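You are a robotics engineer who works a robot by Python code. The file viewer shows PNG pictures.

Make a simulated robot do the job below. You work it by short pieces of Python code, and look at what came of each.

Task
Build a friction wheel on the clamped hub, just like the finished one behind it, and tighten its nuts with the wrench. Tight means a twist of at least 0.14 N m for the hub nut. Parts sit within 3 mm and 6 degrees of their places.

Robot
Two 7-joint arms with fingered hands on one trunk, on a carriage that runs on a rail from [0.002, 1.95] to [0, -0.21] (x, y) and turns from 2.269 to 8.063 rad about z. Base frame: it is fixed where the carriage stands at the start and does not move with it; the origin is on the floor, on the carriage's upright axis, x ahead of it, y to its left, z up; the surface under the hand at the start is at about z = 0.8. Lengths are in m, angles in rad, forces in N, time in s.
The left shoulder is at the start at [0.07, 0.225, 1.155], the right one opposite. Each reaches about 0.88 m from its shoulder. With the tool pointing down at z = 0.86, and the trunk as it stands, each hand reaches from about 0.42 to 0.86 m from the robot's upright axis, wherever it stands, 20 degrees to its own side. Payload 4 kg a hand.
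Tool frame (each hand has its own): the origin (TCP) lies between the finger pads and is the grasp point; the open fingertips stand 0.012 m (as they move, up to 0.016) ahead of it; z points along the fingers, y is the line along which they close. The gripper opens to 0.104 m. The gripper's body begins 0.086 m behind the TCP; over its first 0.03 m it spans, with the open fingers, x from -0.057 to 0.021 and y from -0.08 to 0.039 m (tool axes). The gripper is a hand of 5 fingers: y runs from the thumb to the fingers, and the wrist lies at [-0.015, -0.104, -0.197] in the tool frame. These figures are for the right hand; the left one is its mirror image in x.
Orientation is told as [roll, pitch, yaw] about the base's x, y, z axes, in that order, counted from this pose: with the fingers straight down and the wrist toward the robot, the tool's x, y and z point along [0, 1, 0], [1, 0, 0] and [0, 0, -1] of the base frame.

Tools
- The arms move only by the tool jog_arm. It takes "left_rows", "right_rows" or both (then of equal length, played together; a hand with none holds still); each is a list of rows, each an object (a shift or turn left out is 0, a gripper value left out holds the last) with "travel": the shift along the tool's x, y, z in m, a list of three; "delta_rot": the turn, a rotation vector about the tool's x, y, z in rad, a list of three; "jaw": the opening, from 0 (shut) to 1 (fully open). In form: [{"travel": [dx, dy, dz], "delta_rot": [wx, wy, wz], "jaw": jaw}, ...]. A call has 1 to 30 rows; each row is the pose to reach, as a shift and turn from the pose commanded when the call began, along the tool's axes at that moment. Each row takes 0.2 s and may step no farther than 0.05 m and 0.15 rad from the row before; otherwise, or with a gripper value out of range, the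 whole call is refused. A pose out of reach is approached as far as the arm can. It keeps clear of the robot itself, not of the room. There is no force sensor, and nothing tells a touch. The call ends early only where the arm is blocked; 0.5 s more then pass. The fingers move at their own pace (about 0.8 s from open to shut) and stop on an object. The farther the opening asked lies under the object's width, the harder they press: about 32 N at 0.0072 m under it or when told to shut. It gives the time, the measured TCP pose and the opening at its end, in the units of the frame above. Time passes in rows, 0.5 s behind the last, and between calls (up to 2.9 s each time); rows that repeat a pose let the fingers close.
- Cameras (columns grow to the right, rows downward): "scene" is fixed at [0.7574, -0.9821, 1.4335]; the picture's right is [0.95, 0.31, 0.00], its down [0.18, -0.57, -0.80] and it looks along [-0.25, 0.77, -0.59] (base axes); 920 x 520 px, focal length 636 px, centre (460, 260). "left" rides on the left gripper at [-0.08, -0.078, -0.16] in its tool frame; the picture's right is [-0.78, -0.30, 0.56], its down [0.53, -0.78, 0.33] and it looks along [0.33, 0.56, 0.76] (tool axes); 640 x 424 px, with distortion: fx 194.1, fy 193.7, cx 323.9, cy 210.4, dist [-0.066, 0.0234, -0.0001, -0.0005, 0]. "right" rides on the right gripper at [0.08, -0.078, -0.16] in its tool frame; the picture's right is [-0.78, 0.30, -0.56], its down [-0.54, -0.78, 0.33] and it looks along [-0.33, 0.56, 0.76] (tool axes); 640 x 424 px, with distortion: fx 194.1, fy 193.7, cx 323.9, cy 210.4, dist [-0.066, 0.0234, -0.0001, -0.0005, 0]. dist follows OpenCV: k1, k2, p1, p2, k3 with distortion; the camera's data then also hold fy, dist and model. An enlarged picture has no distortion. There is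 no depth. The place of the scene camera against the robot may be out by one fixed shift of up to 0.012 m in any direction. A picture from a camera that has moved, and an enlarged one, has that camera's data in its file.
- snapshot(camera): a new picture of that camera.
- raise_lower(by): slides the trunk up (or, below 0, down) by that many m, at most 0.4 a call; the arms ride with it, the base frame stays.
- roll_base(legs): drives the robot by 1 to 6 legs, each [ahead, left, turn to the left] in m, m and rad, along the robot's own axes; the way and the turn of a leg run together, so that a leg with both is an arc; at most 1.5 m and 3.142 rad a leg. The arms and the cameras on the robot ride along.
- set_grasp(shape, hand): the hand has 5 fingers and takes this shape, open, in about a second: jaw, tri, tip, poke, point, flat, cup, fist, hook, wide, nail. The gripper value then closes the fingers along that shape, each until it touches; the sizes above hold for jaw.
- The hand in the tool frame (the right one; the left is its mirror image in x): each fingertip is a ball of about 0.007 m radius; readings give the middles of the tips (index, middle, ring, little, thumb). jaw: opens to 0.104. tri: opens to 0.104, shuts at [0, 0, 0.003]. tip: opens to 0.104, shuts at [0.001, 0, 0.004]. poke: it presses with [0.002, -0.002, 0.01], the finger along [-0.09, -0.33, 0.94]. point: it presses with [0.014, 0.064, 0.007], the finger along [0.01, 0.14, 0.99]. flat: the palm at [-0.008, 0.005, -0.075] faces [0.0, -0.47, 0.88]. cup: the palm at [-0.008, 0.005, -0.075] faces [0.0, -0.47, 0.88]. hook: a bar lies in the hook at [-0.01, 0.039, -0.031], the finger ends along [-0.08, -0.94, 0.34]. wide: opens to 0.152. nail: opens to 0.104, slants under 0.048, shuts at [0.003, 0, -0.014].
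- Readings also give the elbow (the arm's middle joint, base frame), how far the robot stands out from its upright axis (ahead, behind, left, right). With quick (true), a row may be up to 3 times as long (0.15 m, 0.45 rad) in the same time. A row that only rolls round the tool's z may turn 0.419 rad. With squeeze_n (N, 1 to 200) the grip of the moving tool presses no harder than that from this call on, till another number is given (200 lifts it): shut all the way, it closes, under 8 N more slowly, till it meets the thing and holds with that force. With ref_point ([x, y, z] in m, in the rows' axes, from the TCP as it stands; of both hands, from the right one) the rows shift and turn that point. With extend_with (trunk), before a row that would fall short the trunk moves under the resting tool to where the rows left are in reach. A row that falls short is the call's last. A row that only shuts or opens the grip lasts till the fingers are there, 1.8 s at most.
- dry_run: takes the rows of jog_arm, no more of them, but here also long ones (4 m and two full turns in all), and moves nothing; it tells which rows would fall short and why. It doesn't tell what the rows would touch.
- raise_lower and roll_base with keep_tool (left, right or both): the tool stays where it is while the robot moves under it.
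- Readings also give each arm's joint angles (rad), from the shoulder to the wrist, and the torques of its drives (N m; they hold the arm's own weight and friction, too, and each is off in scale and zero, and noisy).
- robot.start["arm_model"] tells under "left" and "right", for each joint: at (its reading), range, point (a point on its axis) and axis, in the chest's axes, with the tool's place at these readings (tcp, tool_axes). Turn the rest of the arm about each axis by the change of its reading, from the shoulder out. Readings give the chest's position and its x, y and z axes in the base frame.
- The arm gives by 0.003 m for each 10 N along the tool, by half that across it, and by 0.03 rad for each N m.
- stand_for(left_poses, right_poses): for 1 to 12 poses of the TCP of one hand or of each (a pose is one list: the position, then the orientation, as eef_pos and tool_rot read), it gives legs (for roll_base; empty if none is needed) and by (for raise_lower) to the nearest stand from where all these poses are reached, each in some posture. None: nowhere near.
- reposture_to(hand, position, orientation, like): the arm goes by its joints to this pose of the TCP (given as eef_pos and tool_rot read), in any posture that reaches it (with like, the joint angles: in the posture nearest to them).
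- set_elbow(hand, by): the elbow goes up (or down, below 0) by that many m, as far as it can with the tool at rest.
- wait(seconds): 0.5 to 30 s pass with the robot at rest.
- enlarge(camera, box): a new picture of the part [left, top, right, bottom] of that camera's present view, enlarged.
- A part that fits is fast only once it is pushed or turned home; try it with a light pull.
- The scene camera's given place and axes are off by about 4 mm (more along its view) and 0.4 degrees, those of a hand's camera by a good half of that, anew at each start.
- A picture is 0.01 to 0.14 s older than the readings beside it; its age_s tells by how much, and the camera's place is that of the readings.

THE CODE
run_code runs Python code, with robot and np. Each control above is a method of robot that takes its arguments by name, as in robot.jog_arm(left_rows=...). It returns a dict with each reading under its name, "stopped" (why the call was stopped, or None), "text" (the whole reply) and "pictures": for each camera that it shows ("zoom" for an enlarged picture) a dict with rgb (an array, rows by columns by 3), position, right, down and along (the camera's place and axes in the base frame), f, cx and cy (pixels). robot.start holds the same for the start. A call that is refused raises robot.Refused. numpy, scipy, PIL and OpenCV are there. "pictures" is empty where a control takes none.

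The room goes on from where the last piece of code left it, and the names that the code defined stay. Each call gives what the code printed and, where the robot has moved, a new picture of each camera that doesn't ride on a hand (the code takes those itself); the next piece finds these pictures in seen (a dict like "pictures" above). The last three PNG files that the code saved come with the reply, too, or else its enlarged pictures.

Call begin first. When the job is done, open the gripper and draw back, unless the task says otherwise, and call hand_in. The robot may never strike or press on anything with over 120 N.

Request:
begin()

```text
The code runs in /workdir/runs/start0.
time: 0.0
left_eef_pos: [0.5554, -0.0522, 1.0733]
left_tool_rot: [0.0, 0.0, 0.0]
left_opening: 0.1037
left_shape: jaw
left_fingertips: [[-0.0059, 0.0584, 0.0034], [0.011, 0.059, 0.0038], [0.0281, 0.0596, -0.0005], [0.0425, 0.0574, -0.0187], [-0.0003, -0.0586, 0.0024]]
left_joint angles: [1.333, 0.033, -0.934, 1.649, 0.616, -2.002, 1.086]
left_joint torques: [16.82, -1.87, 6.9, 2.36, -0.52, 0.3, 0.21]
left_elbow: [0.4062, 0.2189, 1.0821]
right_eef_pos: [0.4266, -0.4565, 1.1607]
right_tool_rot: [0.0, 0.0, 0.0]
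right_opening: 0.1034
right_shape: jaw
right_fingertips: [[0.006, 0.0575, 0.0026], [-0.0109, 0.0577, 0.0039], [-0.0277, 0.0583, -0.0001], [-0.0432, 0.0575, -0.0188], [0.0, -0.0591, 0.0023]]
right_joint angles: [0.208, 1.548, 0.485, 1.939, 1.569, -1.623, 0.358]
right_joint torques: [6.11, 13.26, 7.22, -1.81, -0.05, 0.72, 0.02]
right_elbow: [0.0874, -0.5657, 1.1592]
trunk travel left (down, up): [-0.65, 0.29]
robot x, y, heading: [0.0012, -0.0004, -0.001]
stands out: [0.632, 0.228, 2.17, 0.628]
chest position: [0.0009, 0.0001, 1.1548]
chest axes: [[1.0, 0.0, 0.0], [0.0, 1.0, 0.0], [0.0, 0.0, 1.0]]
at 0 s; pictures: scene
```

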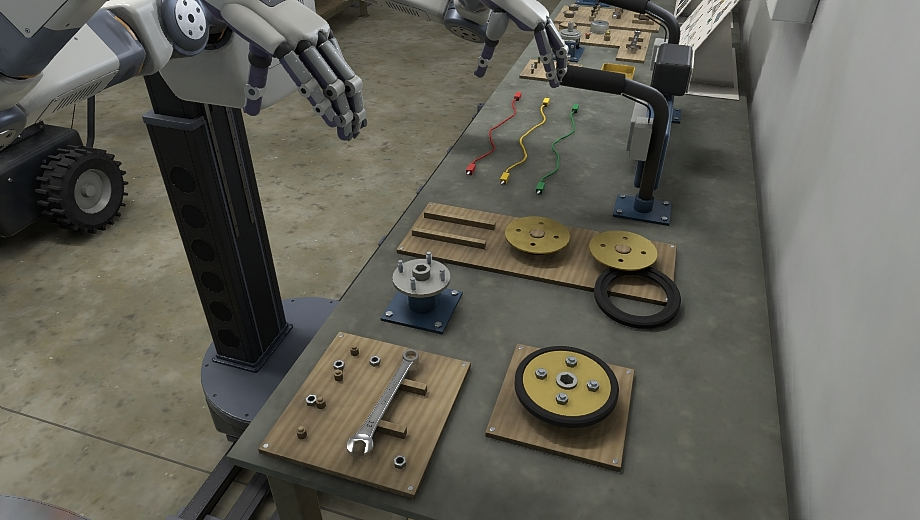

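```python
import json
print({k:(v if k not in('pictures','text') else '') for k,v in robot.start.items()})
from PIL import Image
def enl(cam,box,name):
    r=robot.enlarge(camera=cam,box=box)
    p=r['pictures']['zoom']
    Image.fromarray(p['rgb']).save(name+'.png')
    return p
p1=enl('scene',[490,320,650,470],'a')
p2=enl('scene',[250,320,480,500],'b')
p3=enl('scene',[370,190,700,340],'c')
print({k:v for k,v in p1.items() if k!='rgb'},p1['rgb'].shape)
```

```text
{'stopped': None, 'text': '', 'time': 0.0, 'left_eef_pos': [0.5554, -0.0522, 1.0733], 'left_tool_rot': [0.0, 0.0, 0.0], 'left_opening': 0.1037, 'left_shape': 'jaw', 'left_fingertips': [[-0.0059, 0.0584, 0.0034], [0.011, 0.059, 0.0038], [0.0281, 0.0596, -0.0005], [0.0425, 0.0574, -0.0187], [-0.0003, -0.0586, 0.0024]], 'left_joint angles': [1.333, 0.033, -0.934, 1.649, 0.616, -2.002, 1.086], 'left_joint torques': [16.82, -1.87, 6.9, 2.36, -0.52, 0.3, 0.21], 'left_elbow': [0.4062, 0.2189, 1.0821], 'right_eef_pos': [0.4266, -0.4565, 1.1607], 'right_tool_rot': [0.0, 0.0, 0.0], 'right_opening': 0.1034, 'right_shape': 'jaw', 'right_fingertips': [[0.006, 0.0575, 0.0026], [-0.0109, 0.0577, 0.0039], [-0.0277, 0.0583, -0.0001], [-0.0432, 0.0575, -0.0188], [0.0, -0.0591, 0.0023]], 'right_joint angles': [0.208, 1.548, 0.485, 1.939, 1.569, -1.623, 0.358], 'right_joint torques': [6.11, 13.26, 7.22, -1.81, -0.05, 0.72, 0.02], 'right_elbow': [0.0874, -0.5657, 1.1592], 'trunk travel left (down, up)': [-0.65, 0.29], 'robot x, y, heading': [0.0012, -0.0004, -0.001], 'stands out': [0.632, 0.228, 2.17, 0.628], 'chest position': [0.0009, 0.0001, 1.1548], 'chest axes': [[1.0, 0.0, 0.0], [0.0, 1.0, 0.0], [0.0, 0.0, 1.0]], 'pictures': '', 'arm_model': {'left': {'at': [1.33291, 0.03246, -0.93427, 1.65021, 0.6161, -2.00137, 1.08542], 'range':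 [[-1.15192, 2.96706], [-0.40143, 2.56563], [-2.56563, 2.56563], [0.03491, 2.51327], [-2.86234, 2.86234], [-2.00713, 2.00713], [-3.00197, 3.00197]], 'point': [[0.07, 0.155, 0.0], [0.07, 0.225, 0.0], [0.169, 0.2283, -0.024], [0.4035, 0.2199, -0.0686], [0.4322, 0.137, -0.0122], [0.4513, -0.0379, 0.1159], [0.4844, -0.0379, 0.0719]], 'axis': [[0.0, -1.0, 0.0], [0.2357, 0.0, 0.9718], [-0.9713, -0.0324, 0.2355], [-0.1708, -0.5941, -0.786], [-0.0879, 0.8038, -0.5884], [-0.7065, -0.4667, -0.532], [-0.6015, -0.0002, 0.7989]], 'slides': [False, False, False, False, False, False, False], 'tcp': [0.5556, -0.0529, -0.0814], 'tool_axes': [[-0.0003, 1.0, 0.0], [1.0, 0.0003, -0.0004], [-0.0004, 0.0, -1.0]]}, 'right': {'at': [0.20839, 1.54741, 0.48607, 1.93924, 1.56835, -1.62368, 0.35779], 'range': [[-1.15192, 2.96706], [-0.40143, 2.56563], [-2.56563, 2.56563], [0.03491, 2.51327], [-2.86234, 2.86234], [-2.00713, 2.00713], [-3.00197, 3.00197]], 'point': [[0.07, -0.155, 0.0], [0.07, -0.225, 0.0], [0.0705, -0.327, -0.0023], [0.087, -0.5651, 0.005], [0.1658, -0.548, 0.0711], [0.3215, -0.4719, 0.2028], [0.3546, -0.4719, 0.1589]], 'axis': [[0.0, -1.0, 0.0], [-0.9784, 0.0, -0.2069], [0.0049, -0.9997, -0.023], [-0.6399, -0.0207, 0.7682], [0.7151, 0.3499, 0.6051], [0.2798, -0.9366, 0.2109], [0.6018, 0.0, -0.7986]], 'slides': [False, False, False, False, False, False, False], 'tcp': [0.4259, -0.4569, 0.0056], 'tool_axes': [[-0.0002, 1.0, -0.0001], [1.0, 0.0002, 0.0], [0.0, -0.0001, -1.0]]}}}
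{'position': array([ 0.7574, -0.9821,  1.4335]), 'right': array([0.9519, 0.3064, 0.    ]), 'down': array([ 0.1821, -0.5658, -0.8042]), 'along': array([-0.2464,  0.7655, -0.5944]), 'f': 2205.8, 'cx': 78.7, 'cy': -208.0, 'age_s': 0.107} (520, 920, 3)
at 0 s; pictures: a.png, b.png, c.png
```

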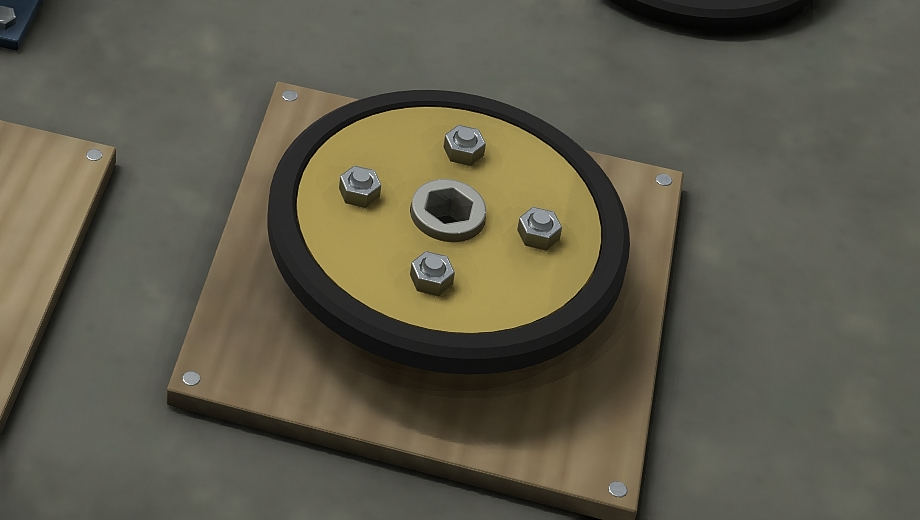

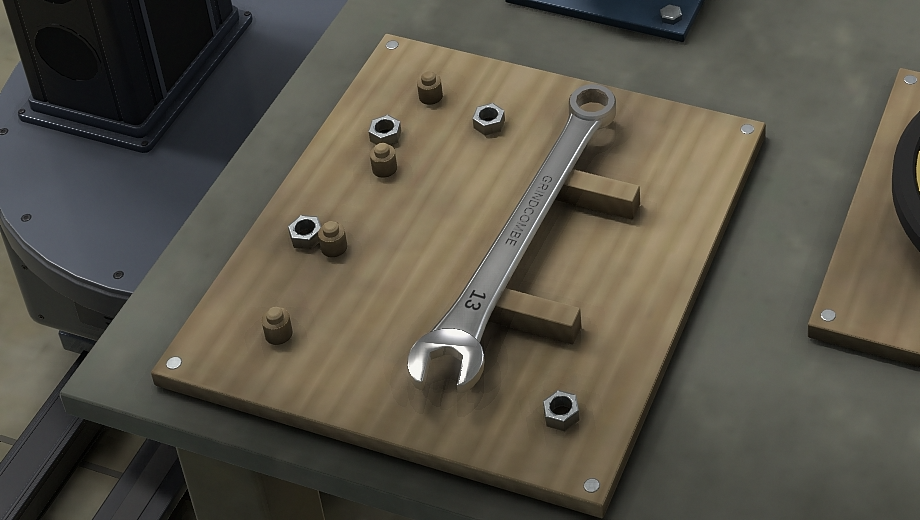

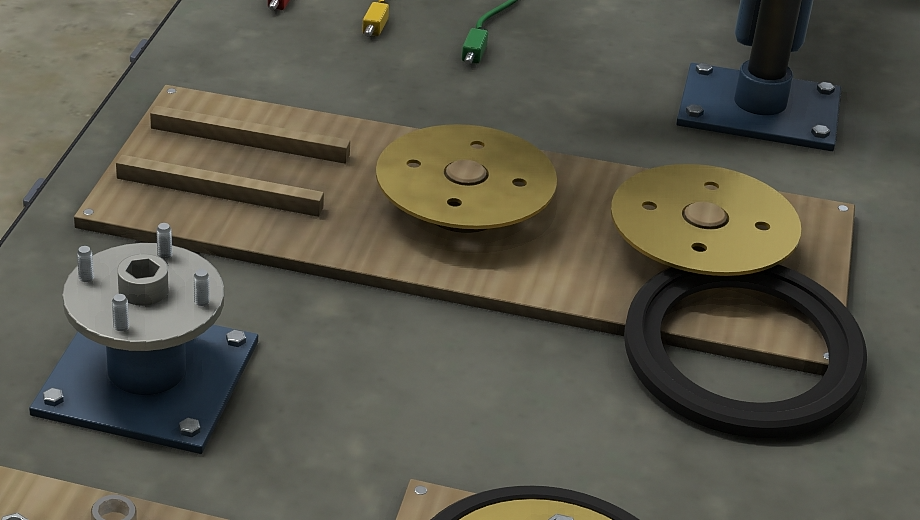

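```python
p4=enl('scene',[370,245,480,335],'a')
p5=enl('scene',[570,220,700,335],'b')
p6=enl('scene',[490,205,590,275],'c')
for p in (p4,p5,p6):print({k:v for k,v in p.items() if k!='rgb'})
print(robot.start['pictures'].keys())
```

```text
{'position': array([ 0.7574, -0.9821,  1.4335]), 'right': array([0.9519, 0.3064, 0.    ]), 'down': array([ 0.1821, -0.5658, -0.8042]), 'along': array([-0.2464,  0.7655, -0.5944]), 'f': 3676.4, 'cx': 662.2, 'cy': 86.7, 'age_s': 0.107}
{'position': array([ 0.7574, -0.9821,  1.4335]), 'right': array([0.9519, 0.3064, 0.    ]), 'down': array([ 0.1821, -0.5658, -0.8042]), 'along': array([-0.2464,  0.7655, -0.5944]), 'f': 2877.1, 'cx': -331.3, 'cy': 180.9, 'age_s': 0.107}
{'position': array([ 0.7574, -0.9821,  1.4335]), 'right': array([0.9519, 0.3064, 0.    ]), 'down': array([ 0.1821, -0.5658, -0.8042]), 'along': array([-0.2464,  0.7655, -0.5944]), 'f': 4726.7, 'cx': -134.3, 'cy': 408.6, 'age_s': 0.107}
dict_keys(['scene', 'right', 'left'])
at 0 s; pictures: a.png, b.png, c.png
```

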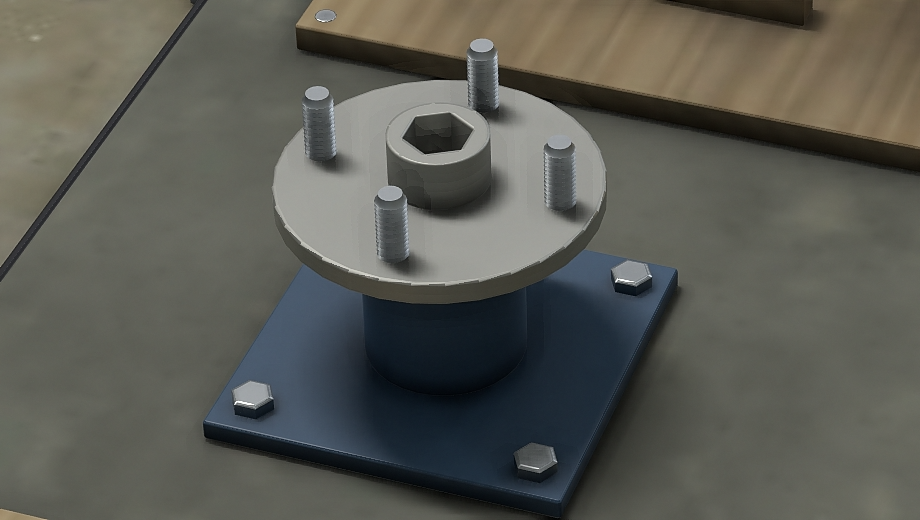

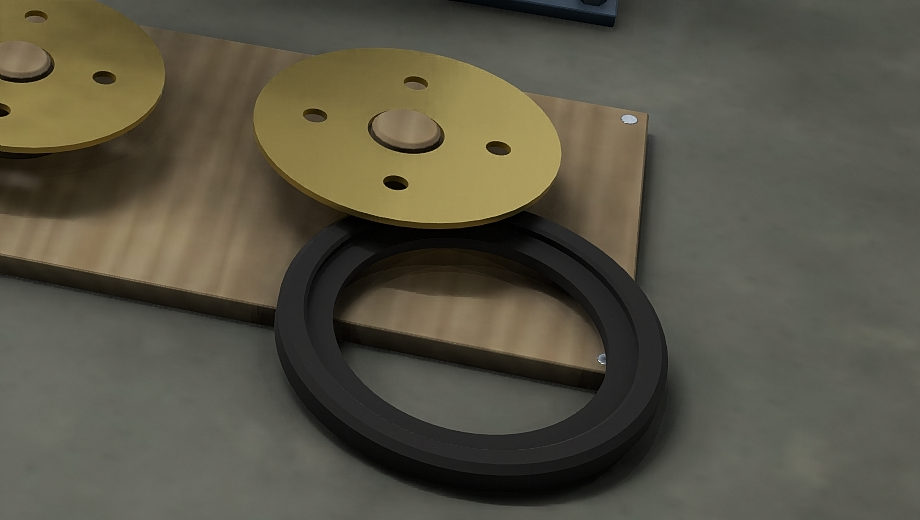

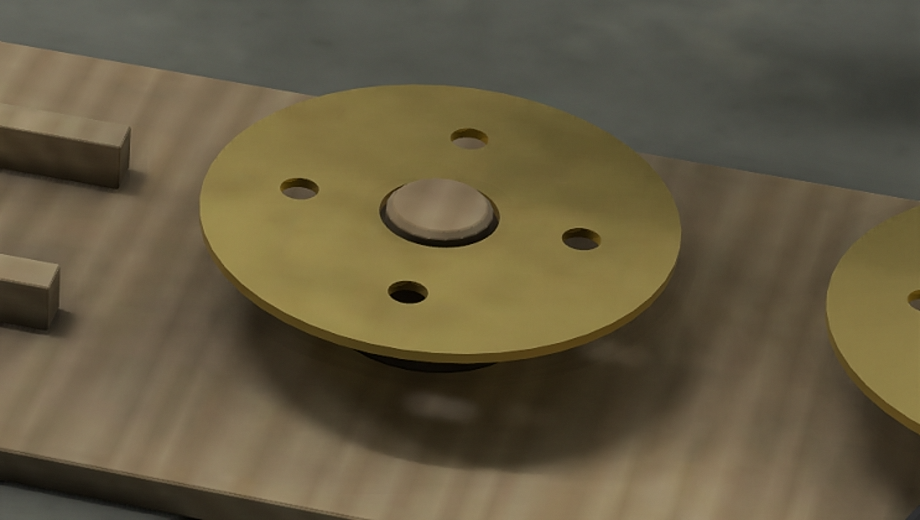

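```python
import cv2
from scipy.spatial.transform import Rotation as Rot
from scipy.optimize import least_squares
np.set_printoptions(precision=4,suppress=True,linewidth=160)
def ray(p,u,v):
    if 'dist' in p and p['dist'] is not None:
        K=np.array([[p['f'],0,p['cx']],[0,p.get('fy',p['f']),p['cy']],[0,0,1.]])
        xy=cv2.undistortPoints(np.array([[[u,v]]],float),K,np.array(p['dist'],float))[0,0]
    else: xy=((u-p['cx'])/p['f'],(v-p['cy'])/p['f'])
    d=np.array(p['right'])*xy[0]+np.array(p['down'])*xy[1]+np.array(p['along'])
    return np.array(p['position'],float),d/np.linalg.norm(d)
def onz(p,u,v,z):
    o,d=ray(p,u,v); return o+d*(z-o[2])/d[2]
def proj(p,X):
    X=np.atleast_2d(X)-np.array(p['position'])
    c=np.stack([X@p['right'],X@p['down'],X@p['along']],1)
    if 'dist' in p and p['dist'] is not None:
        K=np.array([[p['f'],0,p['cx']],[0,p.get('fy',p['f']),p['cy']],[0,0,1.]])
        return cv2.projectPoints(c,np.zeros(3),np.zeros(3),K,np.array(p['dist'],float))[0][:,0]
    return np.stack([p['cx']+p['f']*c[:,0]/c[:,2],p['cy']+p['f']*c[:,1]/c[:,2]],1)
S=robot.start['pictures']['scene']
print('hub base',[onz(p4,*q,0.805) for q in [(205,423),(560,503),(677,270)]])
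print('hub top',[onz(p4,*q,0.87) for q in [(318,93),(482,46),(560,143),(390,193),(438,133)]])
print('wrench',onz(p2,592,102,0.83),onz(p2,445,362,0.83))
print('nuts',[onz(p2,*q,0.82) for q in [(488,114),(385,127),(305,227),(561,405)]])
print('discs',onz(p6,440,212,0.84),onz(p5,406,131,0.84),'ring',onz(p5,471,335,0.82))
print('finished',onz(p1,448,205,0.86))
for c in('left','right'):
    p=robot.start['pictures'][c]
    print({k:v for k,v in p.items() if k!='rgb'})
    Image.fromarray(p['rgb']).resize((1280,848),Image.LANCZOS).save(c+'.png')
```

```text
hub base [array([ 0.4298, -0.3464,  0.805 ]), array([ 0.5261, -0.3468,  0.805 ]), array([ 0.5261, -0.2506,  0.805 ])]
hub top [array([ 0.4404, -0.2861,  0.87  ]), array([ 0.4734, -0.2538,  0.87  ]), array([ 0.5066, -0.2871,  0.87  ]), array([ 0.4731, -0.3193,  0.87  ]), array([ 0.4757, -0.2926,  0.87  ])]
wrench [ 0.5101 -0.4274  0.83  ] [ 0.5074 -0.5797  0.83  ]
nuts [array([ 0.463 , -0.4402,  0.82  ]), array([ 0.4213, -0.4624,  0.82  ]), array([ 0.4153, -0.5271,  0.82  ]), array([ 0.5555, -0.5777,  0.82  ])]
discs [ 0.6111 -0.1079  0.84  ] [ 0.7517 -0.1091  0.84  ] ring [ 0.7851 -0.1923  0.82  ]
finished [ 0.7166 -0.4349  0.86  ]
{'position': array([ 0.4786, -0.1336,  1.2334]), 'right': array([-0.2972, -0.7753, -0.5573]), 'down': array([-0.7756,  0.5364, -0.3327]), 'along': array([ 0.5569,  0.3334, -0.7608]), 'f': 194.1, 'cx': 323.9, 'cy': 210.4, 'fy': 193.7, 'dist': array([-0.066 ,  0.0234, -0.0001, -0.0005,  0.    ]), 'model': 'radial', 'age_s': 0.092}
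{'position': array([ 0.3485, -0.3765,  1.3186]), 'right': array([ 0.2957, -0.7763,  0.5568]), 'down': array([-0.7771, -0.5344, -0.3323]), 'along': array([ 0.5555, -0.3344, -0.7613]), 'f': 194.1, 'cx': 323.9, 'cy': 210.4, 'fy': 193.7, 'dist': array([-0.066 ,  0.0234, -0.0001, -0.0005,  0.    ]), 'model': 'radial', 'age_s': 0.105}
at 0 s; pictures: left.png, right.png
```

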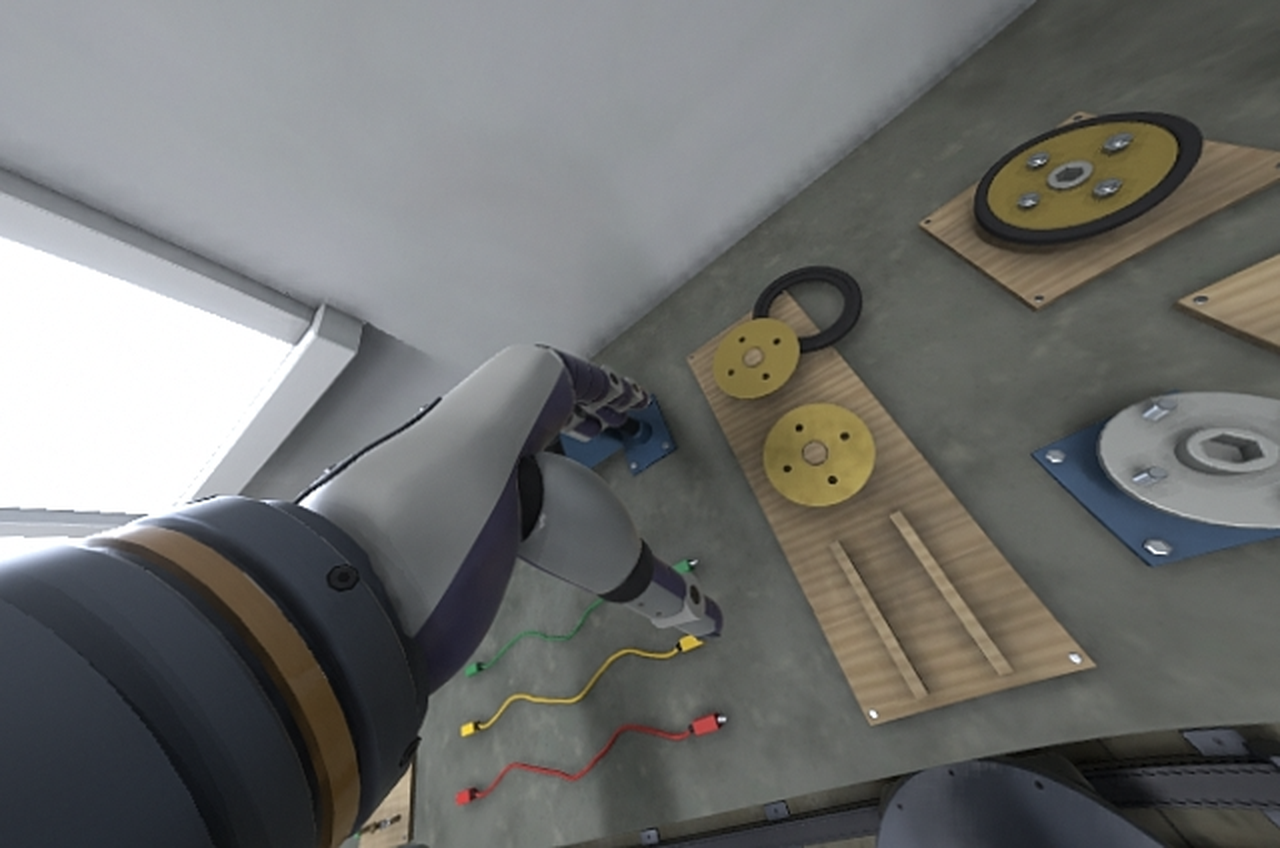

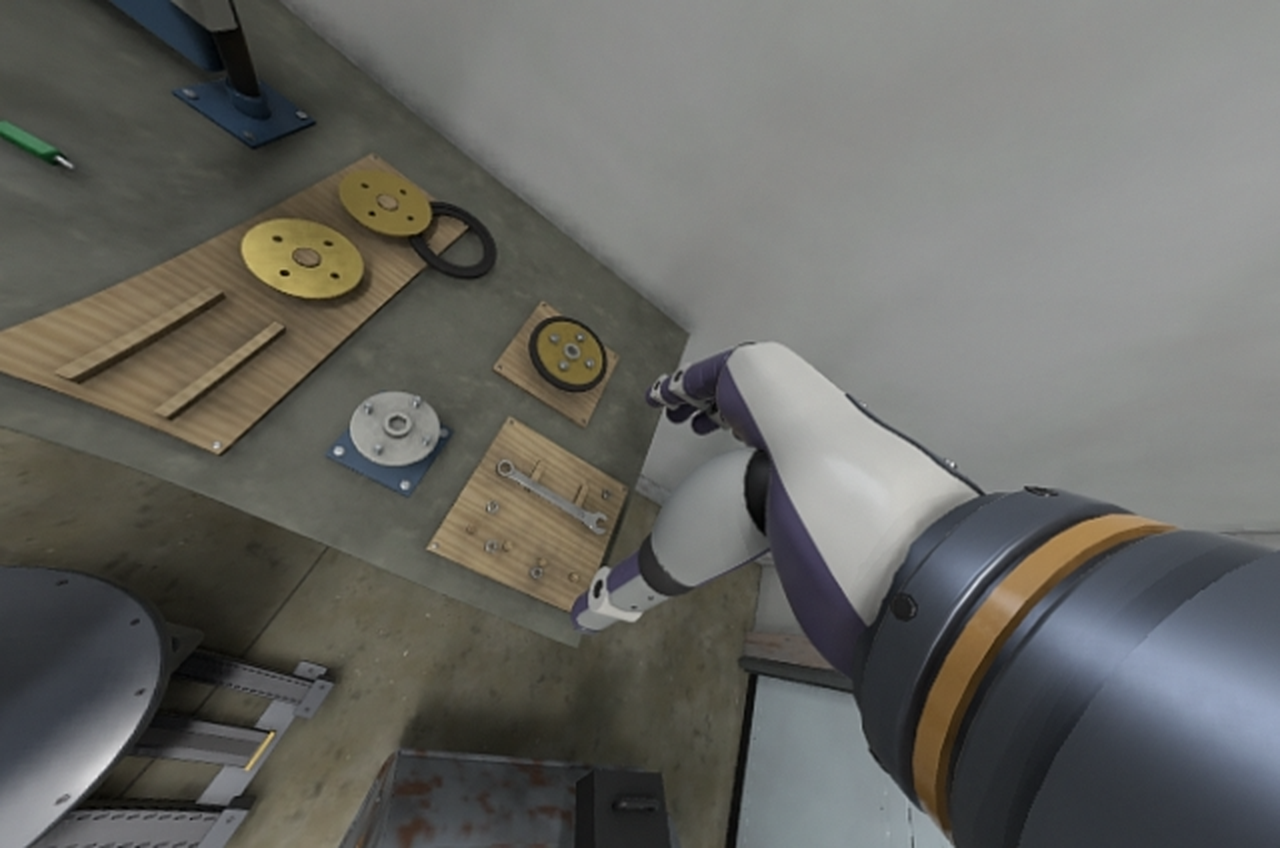

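```python
import time
R0=np.array([[0,1,0],[1,0,0],[0,0,-1.]]).T
def rpy2R(r): return Rot.from_euler('xyz',r).as_matrix()@R0
def R2rpy(R): return Rot.from_matrix(R@R0.T).as_euler('xyz')
def Rz(a): return Rot.from_rotvec([0,0,a]).as_matrix()
def Rv(v): return Rot.from_rotvec(v).as_matrix()
last=robot.start
def meas(h,r=None):
    r=r or last
    return np.array(r[h+'_eef_pos'],float),rpy2R(r[h+'_tool_rot'])
CMD={h:meas(h) for h in('left','right')}
def sync(h): CMD[h]=meas(h)
def rows_for(h,poses,step=0.04,rstep=0.13):
    """poses: list of (p,R,jaw or None[,nrows]) -> dense list"""
    p0,Rr=CMD[h]; out=[]
    for w in poses:
        p1,R1,j=np.array(w[0],float),w[1],w[2]
        rv=Rot.from_matrix(Rr.T@R1).as_rotvec()
        n=max(1,int(np.ceil(np.linalg.norm(p1-p0)/step-1e-9)),int(np.ceil(np.linalg.norm(rv)/rstep-1e-9)))
        if len(w)>3: n=max(n,w[3])
        for i in range(1,n+1):
            out.append((p0+(p1-p0)*i/n,Rr@Rv(rv*i/n),j))
        p0,Rr=p1,R1
    return out
def torows(h,dense):
    p0,Rr=CMD[h]; rows=[]
    for p,R,j in dense:
        d={'travel':[float(x) for x in Rr.T@(p-p0)],'delta_rot':[float(x) for x in Rot.from_matrix(Rr.T@R).as_rotvec()]}
        if j is not None: d['jaw']=float(j)
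        rows.append(d)
    return rows
def st(h,r=None):
    r=r or last
    p,R=meas(h,r)
    e=p-CMD[h][0]; er=Rot.from_matrix(R@CMD[h][1].T).as_rotvec()
    print(h,'t',r['time'],'p',p,'rpy',np.array(r[h+'_tool_rot']),'open',r[h+'_opening'],'err mm',np.round(e*1000,1),'er',np.round(er,3),'q',r[h+'_joint angles'],r['stopped'] or '')
def path(h,poses,step=0.04,rstep=0.13,verbose=True,**kw):
    global last
    dense=rows_for(h,poses,step,rstep)
    while dense:
        part,dense=dense[:30],dense[30:]
        r=robot.jog_arm(**{h+'_rows':torows(h,part)},**kw)
        last=r
        CMD[h]=(part[-1][0].copy(),part[-1][1].copy())
        if r['stopped'] or 'short' in r['text']:
            print('!!',r['stopped'],r['text'][-600:]); st(h); sync(h); return False
    if verbose: st(h)
    return True
def go(h,p=None,R=None,jaw=None,n=1,**kw):
    p=CMD[h][0] if p is None else p
    R=CMD[h][1] if R is None else R
    return path(h,[(p,R,jaw,n)],**kw)
def rel(h,d,**kw): return go(h,CMD[h][0]+np.array(d),**kw)
def dry(h,poses):
    dense=rows_for(h,poses,10,1.5)
    r=robot.dry_run(**{h+'_rows':torows(h,dense)})
    return r['text']
def snap(cam,name=None,scale=2):
    p=robot.snapshot(camera=cam)['pictures'][cam]
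    if name:
        im=Image.fromarray(p['rgb']); im.resize((im.width*scale,im.height*scale),Image.LANCZOS).save(name+'.png')
    return p
print(dry('right',[([0.5,-0.36,0.98],R0,None)]))
go('right',[0.5,-0.36,1.0],R0)
print(last['text'])
pr=snap('right','a')
```

```text
every row is in reach
right fingertips at the last pose, as now bent (base frame): [[0.557, -0.354, 0.977], [0.558, -0.371, 0.976], [0.558, -0.388, 0.98], [0.556, -0.403, 0.999], [0.44, -0.36, 0.978]]
right t 1.8 p [ 0.4981 -0.361   1.0002] rpy [0. 0. 0.] open 0.1038 err mm [-1.9 -1.   0.2] er [0. 0. 0.] q [-0.351, 1.915, 0.305, 2.11, 1.34, -0.866, 0.846] 
time: 1.8
left_eef_pos: [0.5551, -0.0523, 1.0736]
left_tool_rot: [0.0, 0.0, 0.0]
left_opening: 0.1037
left_shape: jaw
left_fingertips: [[-0.0059, 0.0584, 0.0034], [0.011, 0.059, 0.0038], [0.0281, 0.0596, -0.0005], [0.0425, 0.0574, -0.0187], [-0.0003, -0.0586, 0.0024]]
left_joint angles: [1.333, 0.031, -0.934, 1.649, 0.616, -2.002, 1.086]
left_joint torques: [16.57, -1.41, 6.99, 2.69, -0.48, 0.35, 0.21]
left_elbow: [0.4062, 0.2189, 1.0821]
right_eef_pos: [0.4981, -0.361, 1.0002]
right_tool_rot: [0.0, 0.0, 0.0]
right_opening: 0.1038
right_shape: jaw
right_fingertips: [[0.006, 0.0575, 0.0026], [-0.0109, 0.0577, 0.0039], [-0.0277, 0.0583, -0.0001], [-0.0432, 0.0575, -0.0188], [0.0, -0.0591, 0.0023]]
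right_joint angles: [-0.351, 1.915, 0.305, 2.11, 1.34, -0.866, 0.846]
right_joint torques: [9.16, 10.04, 7.94, -2.25, -0.26, 0.44, 0.01]
right_elbow: [0.1291, -0.5418, 1.261]
right joints allow a turn about the tool's z of: [2.443, -3.491]
trunk travel left (down, up): [-0.65, 0.29]
robot x, y, heading: [0.0012, -0.0004, -0.001]
stands out: [0.631, 0.228, 2.17, 0.621]
chest position: [0.0005, -0.0001, 1.1548]
chest axes: [[1.0, 0.0, 0.0004], [0.0, 1.0, 0.0002], [-0.0004, -0.0002, 1.0]]
at 2 s; pictures: scene, a.png
```

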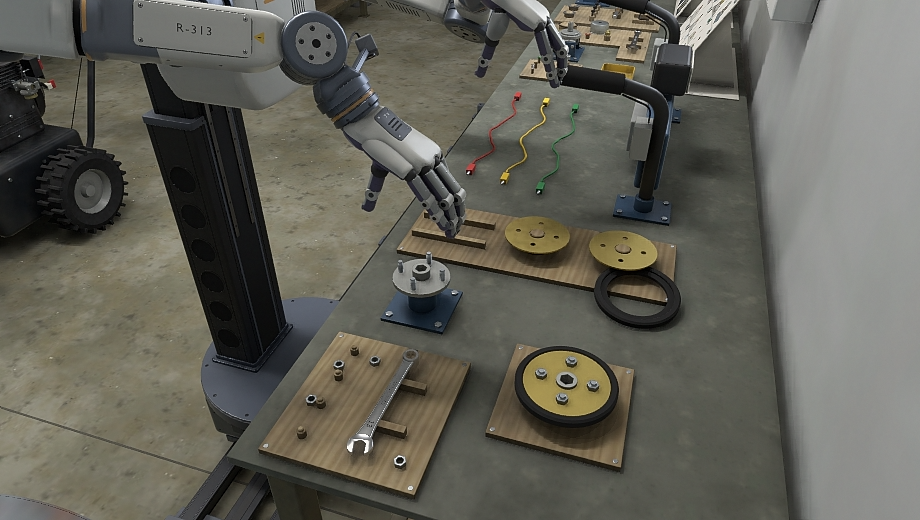

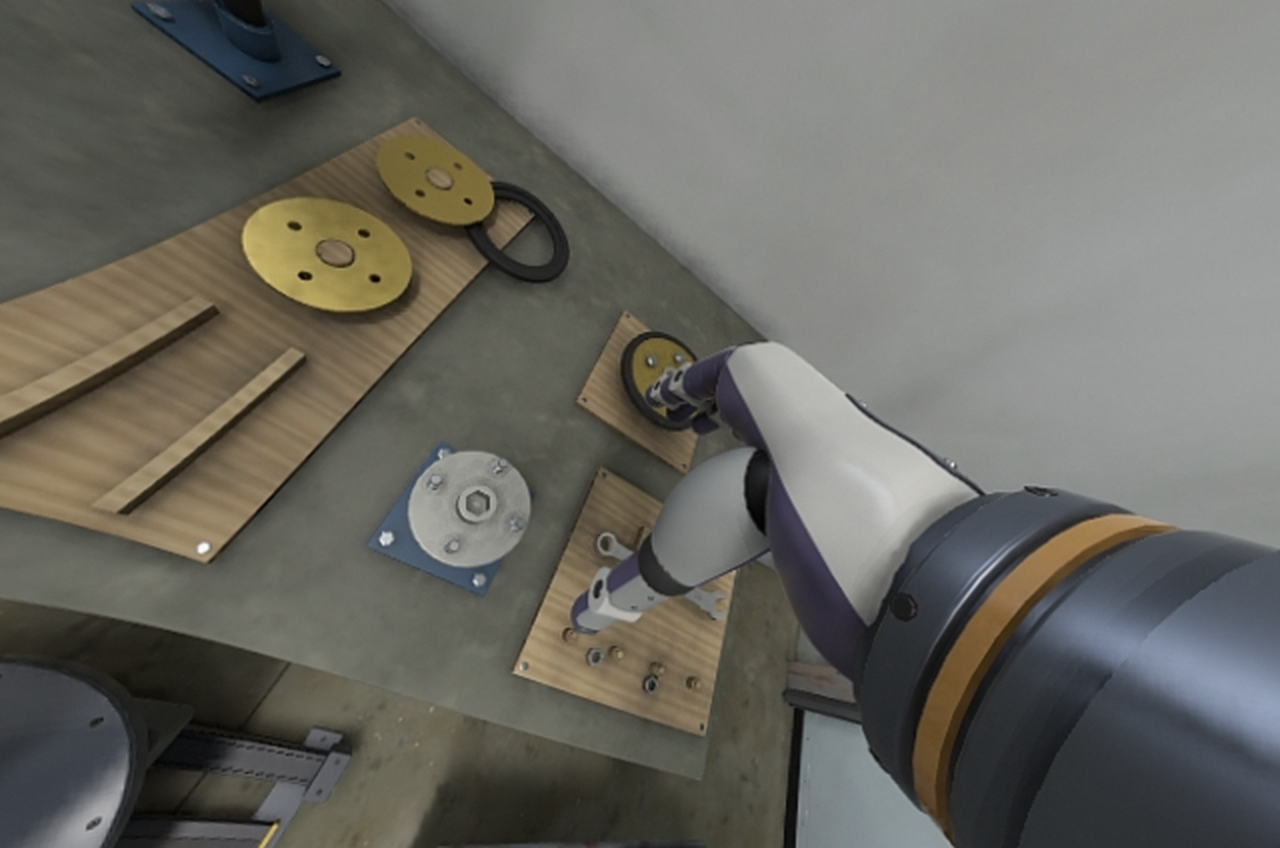

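```python
def look(cam,X,half=0.06,name=None,minpx=None):
    p=robot.snapshot(camera=cam)['pictures'][cam]
    uv=proj(p,np.array(X,float))[0]
    d=(np.array(X)-p['position'])@p['along']
    H,W=p['rgb'].shape[:2]
    hv=max(p['f']*half/d,minpx or 0); hu=hv*W/H
    hu=min(hu,W/2);hv=min(hv,H/2)
    u=np.clip(uv[0],hu,W-hu); v=np.clip(uv[1],hv,H-hv)
    box=[int(round(u-hu)),int(round(v-hv)),int(round(u+hu)),int(round(v+hv))]
    z=robot.enlarge(camera=cam,box=box)['pictures']['zoom']
    z=dict(z); z['cam']=cam
    if cam!='scene': z['hand']=meas(cam)
    if name: Image.fromarray(z['rgb']).save(name+'.png')
    return z
def info(p): print({k:v for k,v in p.items() if k not in('rgb','hand')},p['rgb'].shape)
z1=look('right',[0.476,-0.295,0.85],0.06,'a'); info(z1)
z2=look('right',[0.611,-0.108,0.84],0.07,'b'); info(z2)
z3=look('right',[0.77,-0.15,0.83],0.09,'c'); info(z3)
```

```text
{'position': array([ 0.421 , -0.2801,  1.1599]), 'right': array([ 0.2986, -0.7756,  0.5562]), 'down': array([-0.776 , -0.5366, -0.3316]), 'along': array([ 0.5556, -0.3326, -0.762 ]), 'f': 909.0, 'cx': 811.8, 'cy': -21.9, 'age_s': 0.106, 'cam': 'right'} (422, 640, 3)
{'position': array([ 0.421 , -0.2801,  1.1599]), 'right': array([ 0.2986, -0.7756,  0.5562]), 'down': array([-0.776 , -0.5366, -0.3316]), 'along': array([ 0.5556, -0.3326, -0.762 ]), 'f': 827.1, 'cx': 1037.5, 'cy': 588.1, 'age_s': 0.106, 'cam': 'right'} (422, 640, 3)
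{'position': array([ 0.421 , -0.2801,  1.1599]), 'right': array([ 0.2986, -0.7756,  0.5562]), 'down': array([-0.776 , -0.5366, -0.3316]), 'along': array([ 0.5556, -0.3326, -0.762 ]), 'f': 872.8, 'cx': 715.5, 'cy': 714.5, 'age_s': 0.106, 'cam': 'right'} (422, 640, 3)
at 2 s; pictures: a.png, b.png, c.png
```

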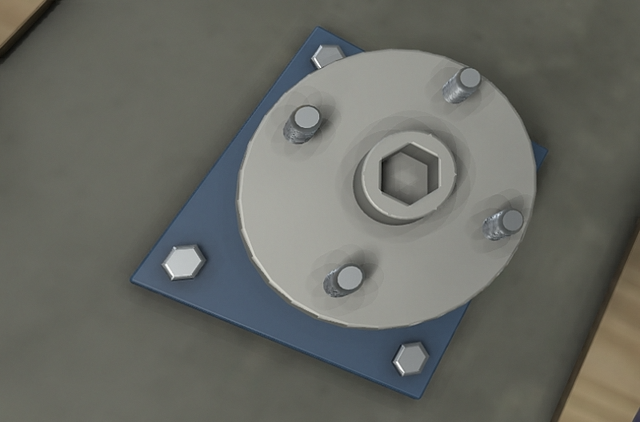

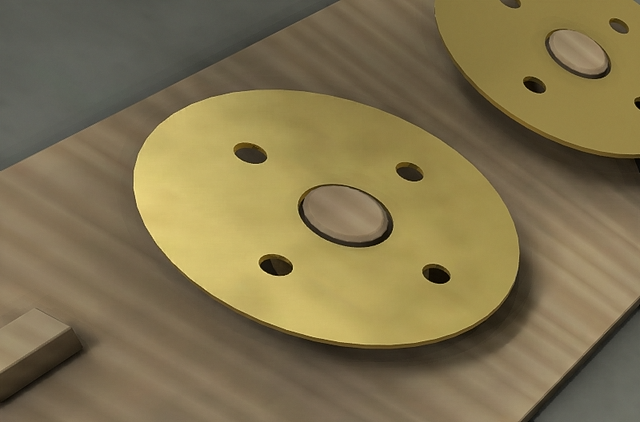

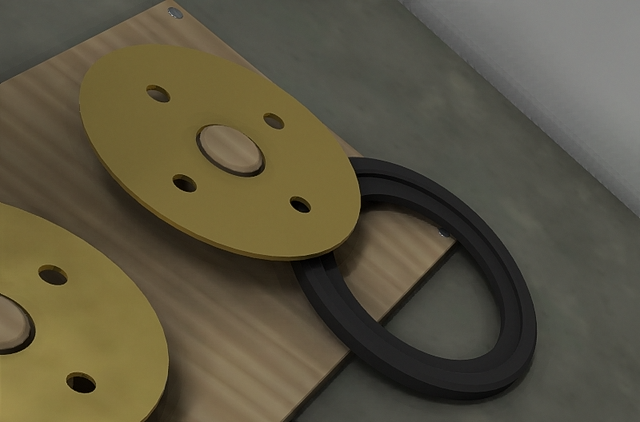

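```python
def tri(obs):
    A=np.zeros((3,3));b=np.zeros(3);rs=[]
    for p,u,v in obs:
        o,d=ray(p,u,v);M=np.eye(3)-np.outer(d,d);A+=M;b+=M@o;rs.append((o,M))
    X=np.linalg.solve(A,b)
    return X,np.round([np.linalg.norm(M@(X-o))*1000 for o,M in rs],2)
for n,a,b in [('stud -x',(318,93),(349,278)),('stud +y',(482,46),(307,117)),('stud +x',(560,143),(469,78)),('stud -y',(390,193),(512,220)),('boss',(438,133),(410,174)),('bolt--',(252,393),(411,358)),('corner--',(205,423),(420,398))]:
    print(n,*tri([(p4,*a),(z1,*b)]))
for n,a,b in [('A-x',(300,188),(276,265)),('A+y',(469,138),(251,153)),('A+x',(581,239),(409,172)),('A-y',(408,292),(436,274))]:
    print(n,*tri([(p6,*a),(z2,*b)]))
for n,a,b in [('B-x',(315,115),(184,183)),('B+y',(415,83),(158,94)),('B+x',(498,148),(274,121)),('B-y',(396,183),(300,205)),('boardcorner',(625,376),(460,241))]:
    print(n,*tri([(p5,*a),(z3,*b)]))
hubviews=[z1]
for yaw in (0.9,-0.9):
    R=Rz(yaw)@R0
    print(dry('right',[([0.49,-0.31,0.95],R,None)]))
```

```text
stud -x [ 0.4533 -0.3082  0.889 ] [2.62 2.62]
stud +y [ 0.4846 -0.2772  0.8893] [2.01 2.01]
stud +x [ 0.5158 -0.3077  0.8879] [1.82 1.82]
stud -y [ 0.4845 -0.339   0.8881] [2.69 2.69]
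boss [ 0.4845 -0.3081  0.8839] [2.28 2.28]
bolt-- [ 0.4474 -0.3455  0.8196] [3.56 3.56]
corner-- [ 0.4383 -0.3551  0.815 ] [3.5 3.5]
A-x [ 0.5809 -0.1182  0.8467] [0.16 0.16]
A+y [ 0.6123 -0.0867  0.8464] [0.47 0.47]
A+x [ 0.6439 -0.1168  0.845 ] [0.43 0.43]
A-y [ 0.6124 -0.1485  0.8455] [0.08 0.08]
B-x [ 0.7195 -0.1154  0.8437] [0.63 0.63]
B+y [ 0.7512 -0.0838  0.8433] [0.79 0.79]
B+x [ 0.7832 -0.1149  0.8429] [0.67 0.67]
B-y [ 0.7515 -0.1465  0.8427] [0.59 0.59]
boardcorner [ 0.8352 -0.1931  0.8144] [1.33 1.33]
every row is in reach
right fingertips at the last pose, as now bent (base frame): [[0.521, -0.261, 0.947], [0.535, -0.271, 0.946], [0.548, -0.282, 0.95], [0.558, -0.292, 0.969], [0.453, -0.357, 0.948]]
every row is in reach
right fingertips at the last pose, as now bent (base frame): [[0.53, -0.352, 0.947], [0.517, -0.363, 0.946], [0.504, -0.374, 0.95], [0.491, -0.382, 0.969], [0.453, -0.264, 0.948]]
at 2 s; pictures: scene
```

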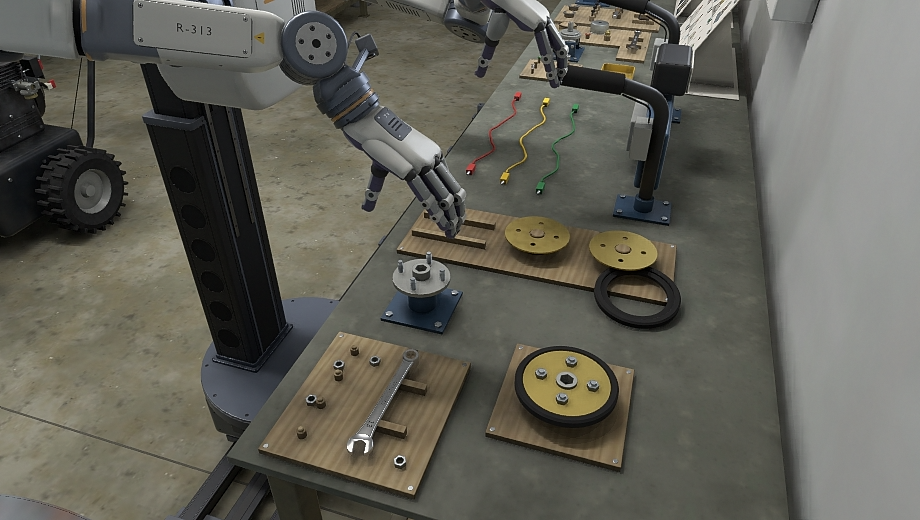

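```python
HUB=np.array([0.4845,-0.308,0.885])
views=[]
def grab(cam,targets):
    out=[]
    for X,half in targets:
        out.append(look(cam,X,half))
    return out
for (pos,yaw) in [([0.49,-0.33,0.95],0.0),([0.49,-0.33,0.95],0.8),([0.51,-0.31,0.95],1.5),([0.47,-0.32,0.95],-0.8)]:
    go('right',pos,Rz(yaw)@R0)
    z=look('right',HUB-[0,0,0.02],0.06); views.append(z)
def mosaic(ims,name,cols=2):
    ims=[i['rgb'] if isinstance(i,dict) else i for i in ims]
    H=max(i.shape[0] for i in ims);W=max(i.shape[1] for i in ims)
    rows=(len(ims)+cols-1)//cols
    M=np.zeros((H*rows,W*cols,3),np.uint8)
    for k,i in enumerate(ims):
        r,c=divmod(k,cols);M[r*H:r*H+i.shape[0],c*W:c*W+i.shape[1]]=i
    Image.fromarray(M).save(name+'.png')
mosaic(views,'a')
```

```text
right t 2.7 p [ 0.4888 -0.3308  0.949 ] rpy [-0.002  0.     0.   ] open 0.1038 err mm [-1.2 -0.8 -1. ] er [-0.002  0.     0.   ] q [-0.531, 1.963, 0.33, 2.196, 1.096, -0.794, 1.117] 
right t 4.5 p [ 0.4899 -0.3299  0.9505] rpy [ 0.005 -0.002  0.8  ] open 0.1038 err mm [-0.1  0.1  0.5] er [0.005 0.002 0.   ] q [-0.625, 1.864, 0.443, 1.943, 2.012, -0.696, -0.463] 
right t 6.2 p [ 0.5091 -0.3098  0.9491] rpy [-0.001  0.     1.501] open 0.1038 err mm [-0.9  0.2 -0.9] er [-0.    -0.001  0.001] q [-1.011, 2.07, 0.775, 1.614, 2.491, -1.056, -1.374] 
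right t 10.4 p [ 0.4698 -0.3209  0.9505] rpy [ 0.     0.001 -0.798] open 0.1038 err mm [-0.2 -0.9  0.5] er [0.001 0.001 0.002] q [-0.665, 2.321, 0.433, 2.262, 1.159, -1.211, 2.145]
at 10 s; pictures: scene, a.png
```

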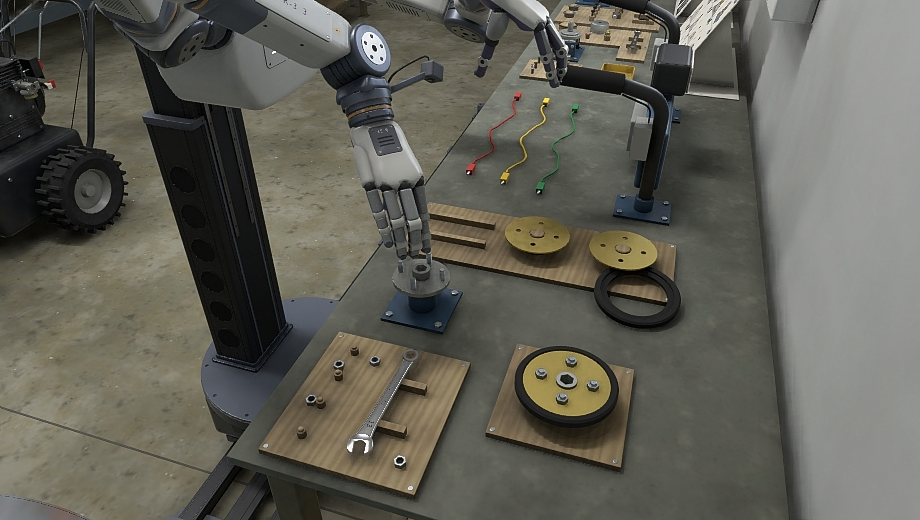

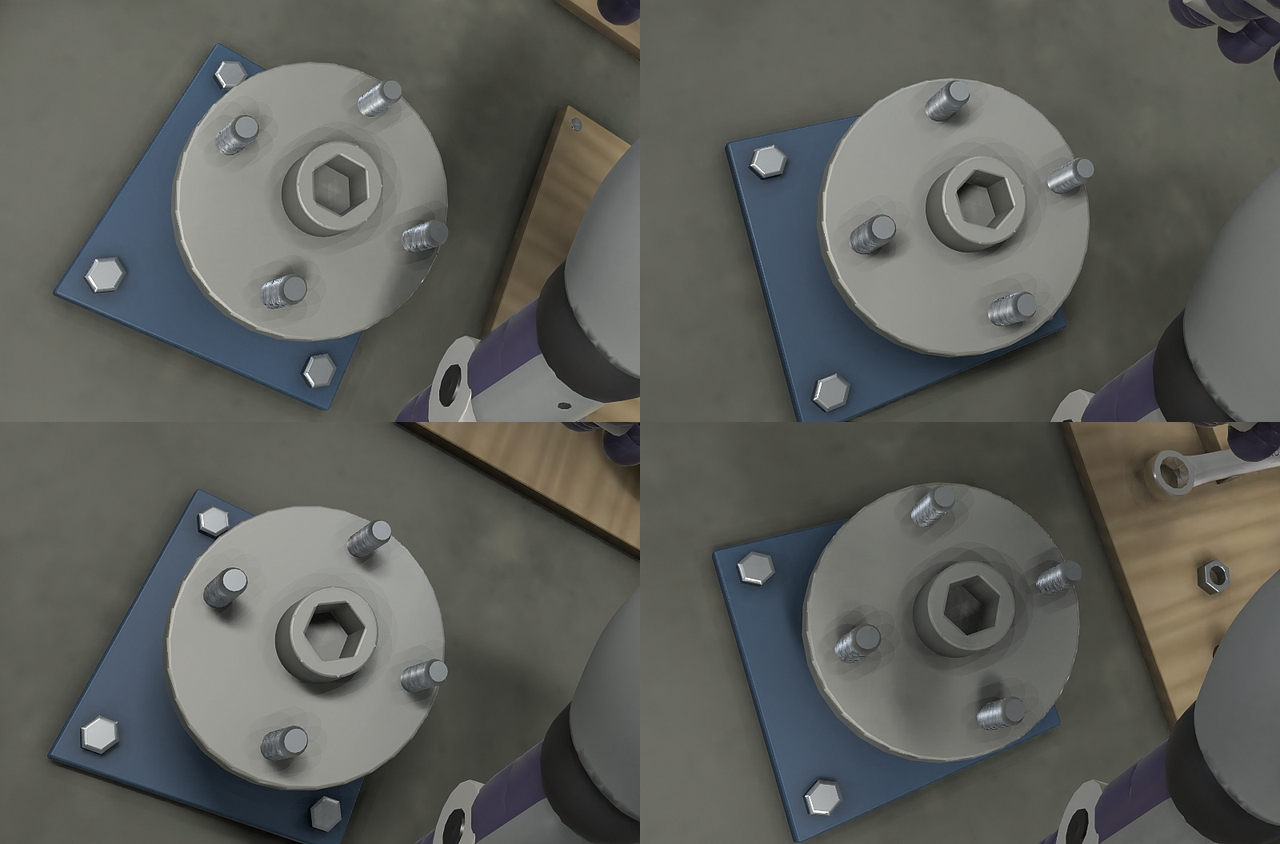

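```python
from scipy import ndimage as ndi
from scipy.optimize import minimize
EX,EY,EZ=np.eye(3)
def rect(p,C,half,res=0.0001,ex=EX,ey=EY,interp=cv2.INTER_CUBIC):
    n=int(round(half/res)); a=np.arange(-n,n+1)*res
    A,B=np.meshgrid(a,-a)
    X=np.array(C)+A[...,None]*ex+B[...,None]*ey
    uv=proj(p,X.reshape(-1,3)).reshape(A.shape+(2,)).astype(np.float32)
    if 'dist' not in p: uv=uv-0.5   # pixel centres
    return cv2.remap(p['rgb'],uv[...,0],uv[...,1],interp),n
def fitcircle(p,C,r,search=0.002,res=0.00005,sign=0,dr=0.0003,ex=EX,ey=EY,arc=None,sig=2.0,chan=None,ret_img=False):
    im,n=rect(p,C,r+search+dr+0.001,res,ex,ey)
    g=im.astype(float).mean(2) if chan is None else im.astype(float)@np.array(chan,float)
    gx=ndi.gaussian_filter(g,sig,order=(0,1)); gy=-ndi.gaussian_filter(g,sig,order=(1,0))
    th=np.linspace(0,2*np.pi,120,endpoint=False) if arc is None else np.linspace(arc[0],arc[1],120)
    c,s=np.cos(th),np.sin(th)
    def score(x,y,rr):
        x=np.atleast_1d(x)[:,None];y=np.atleast_1d(y)[:,None]
        u=n+(x+rr*c)/res; v=n-(y+rr*s)/res
        a=ndi.map_coordinates(gx,[v,u],order=1); b=ndi.map_coordinates(gy,[v,u],order=1)
        rad=a*c+b*s; tan=np.abs(-a*s+b*c)
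        rad=np.abs(rad) if sign==0 else rad*sign
        return np.sqrt(np.maximum(rad-0.7*tan,0)+1e-3).mean(1)
    stp=max(res*2,search/25)
    k=np.arange(-search,search+1e-9,stp);XX,YY=[q.ravel() for q in np.meshgrid(k,k)]
    best=None
    for rr in (np.arange(r-dr,r+dr+1e-9,res*2) if dr>0 else [r]):
        sc=score(XX,YY,rr);i=sc.argmax()
        if best is None or sc[i]>best[0]: best=(sc[i],XX[i],YY[i],rr)
    if dr>0:
        o=minimize(lambda q:-score(q[0]*1e-3,q[1]*1e-3,q[2]*1e-3)[0],np.array(best[1:])*1e3,method='Nelder-Mead',options=dict(xatol=.003,initial_simplex=np.array(best[1:])*1e3+np.vstack([np.zeros(3),np.eye(3)*res*1e3])))
        x,y,rr=o.x*1e-3
    else:
        o=minimize(lambda q:-score(q[0]*1e-3,q[1]*1e-3,r)[0],np.array(best[1:3])*1e3,method='Nelder-Mead',options=dict(xatol=.003,initial_simplex=np.array(best[1:3])*1e3+np.vstack([np.zeros(2),np.eye(2)*res*1e3])))
        x,y=o.x*1e-3;rr=r
    Cn=np.array(C)+x*ex+y*ey
    im=im.copy()
    for t in th[::4]: cv2.circle(im,(int(round(n+(x+rr*np.cos(t))/res)),int(round(n-(y+rr*np.sin(t))/res))),1,(255,0,0),-1)
    return Cn,rr,-o.fun,im
studs0=np.array([[0.4533,-0.3082,0.889],[0.4846,-0.2772,0.889],[0.5158,-0.3077,0.889],[0.4845,-0.339,0.889]])
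clicks=[[(294,288),(246,127),(391,90),(437,232)],
 None,None,None]
ims=[]
pix=[ {0:(349,278),1:(307,117),2:(469,78),3:(512,220)},
 {0:(294,288),1:(246,127),2:(391,90),3:(437,232)},
 {0:(243,227),1:(319,92),2:(444,168),3:(385,303)},
 {0:(234,158),1:(379,109),2:(437,249),3:(296,319)},
 {0:(374,288),1:(228,214),2:(302,75),3:(432,150)}]
hv=[z1]+views
obs=[]
for vi,(p,px) in enumerate(zip(hv,pix)):
    for k in range(4):
        C=onz(p,*px[k],0.886)
        Cn,rr,sc,im=fitcircle(p,C,0.0028,search=0.001)
        ims.append(im); obs.append((vi,k,proj(p,Cn)[0]))
        print(vi,k,Cn,round(rr*1e3,2),round(sc,2))
mosaic(ims,'a',4)
for k in range(4): print(tri([(hv[vi],*uv) for vi,kk,uv in obs if kk==k]))
```

```text
0 0 [ 0.4561 -0.3075  0.886 ] 2.89 3.33
0 1 [ 0.4872 -0.2762  0.886 ] 2.9 3.43
0 2 [ 0.5185 -0.3073  0.886 ] 2.89 2.65
0 3 [ 0.4874 -0.3386  0.886 ] 2.88 2.17
1 0 [ 0.4557 -0.3058  0.886 ] 2.85 2.47
1 1 [ 0.4864 -0.2748  0.886 ] 2.84 2.92
1 2 [ 0.5173 -0.3056  0.886 ] 2.85 2.13
1 3 [ 0.4866 -0.3365  0.886 ] 2.84 1.16
2 0 [ 0.4526 -0.3095  0.886 ] 2.84 3.08
2 1 [ 0.4831 -0.2786  0.886 ] 2.81 2.35
2 2 [ 0.5142 -0.3091  0.886 ] 2.85 2.38
2 3 [ 0.4836 -0.34    0.886 ] 2.82 2.07
3 0 [ 0.452  -0.3131  0.886 ] 2.85 4.09
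3 1 [ 0.4825 -0.2822  0.886 ] 2.85 3.34
3 2 [ 0.5134 -0.3126  0.886 ] 2.85 2.97
3 3 [ 0.4829 -0.3436  0.886 ] 2.84 3.4
4 0 [ 0.4585 -0.3056  0.886 ] 2.84 1.42
4 1 [ 0.4893 -0.2748  0.886 ] 2.85 2.19
4 2 [ 0.5201 -0.3055  0.886 ] 2.83 1.57
4 3 [ 0.4893 -0.3364  0.886 ] 2.88 1.14
(array([ 0.4566, -0.309 ,  0.8751]), array([1.01, 1.4 , 0.69, 3.19, 1.75]))
(array([ 0.4887, -0.2766,  0.8752]), array([1.14, 1.35, 0.73, 3.2 , 1.92]))
(array([ 0.521 , -0.3086,  0.8755]), array([1.13, 1.23, 0.72, 3.09, 1.75]))
(array([ 0.489 , -0.3411,  0.8752]), array([0.99, 1.33, 0.71, 3.12, 1.67]))
at 10 s; pictures: a.png
```

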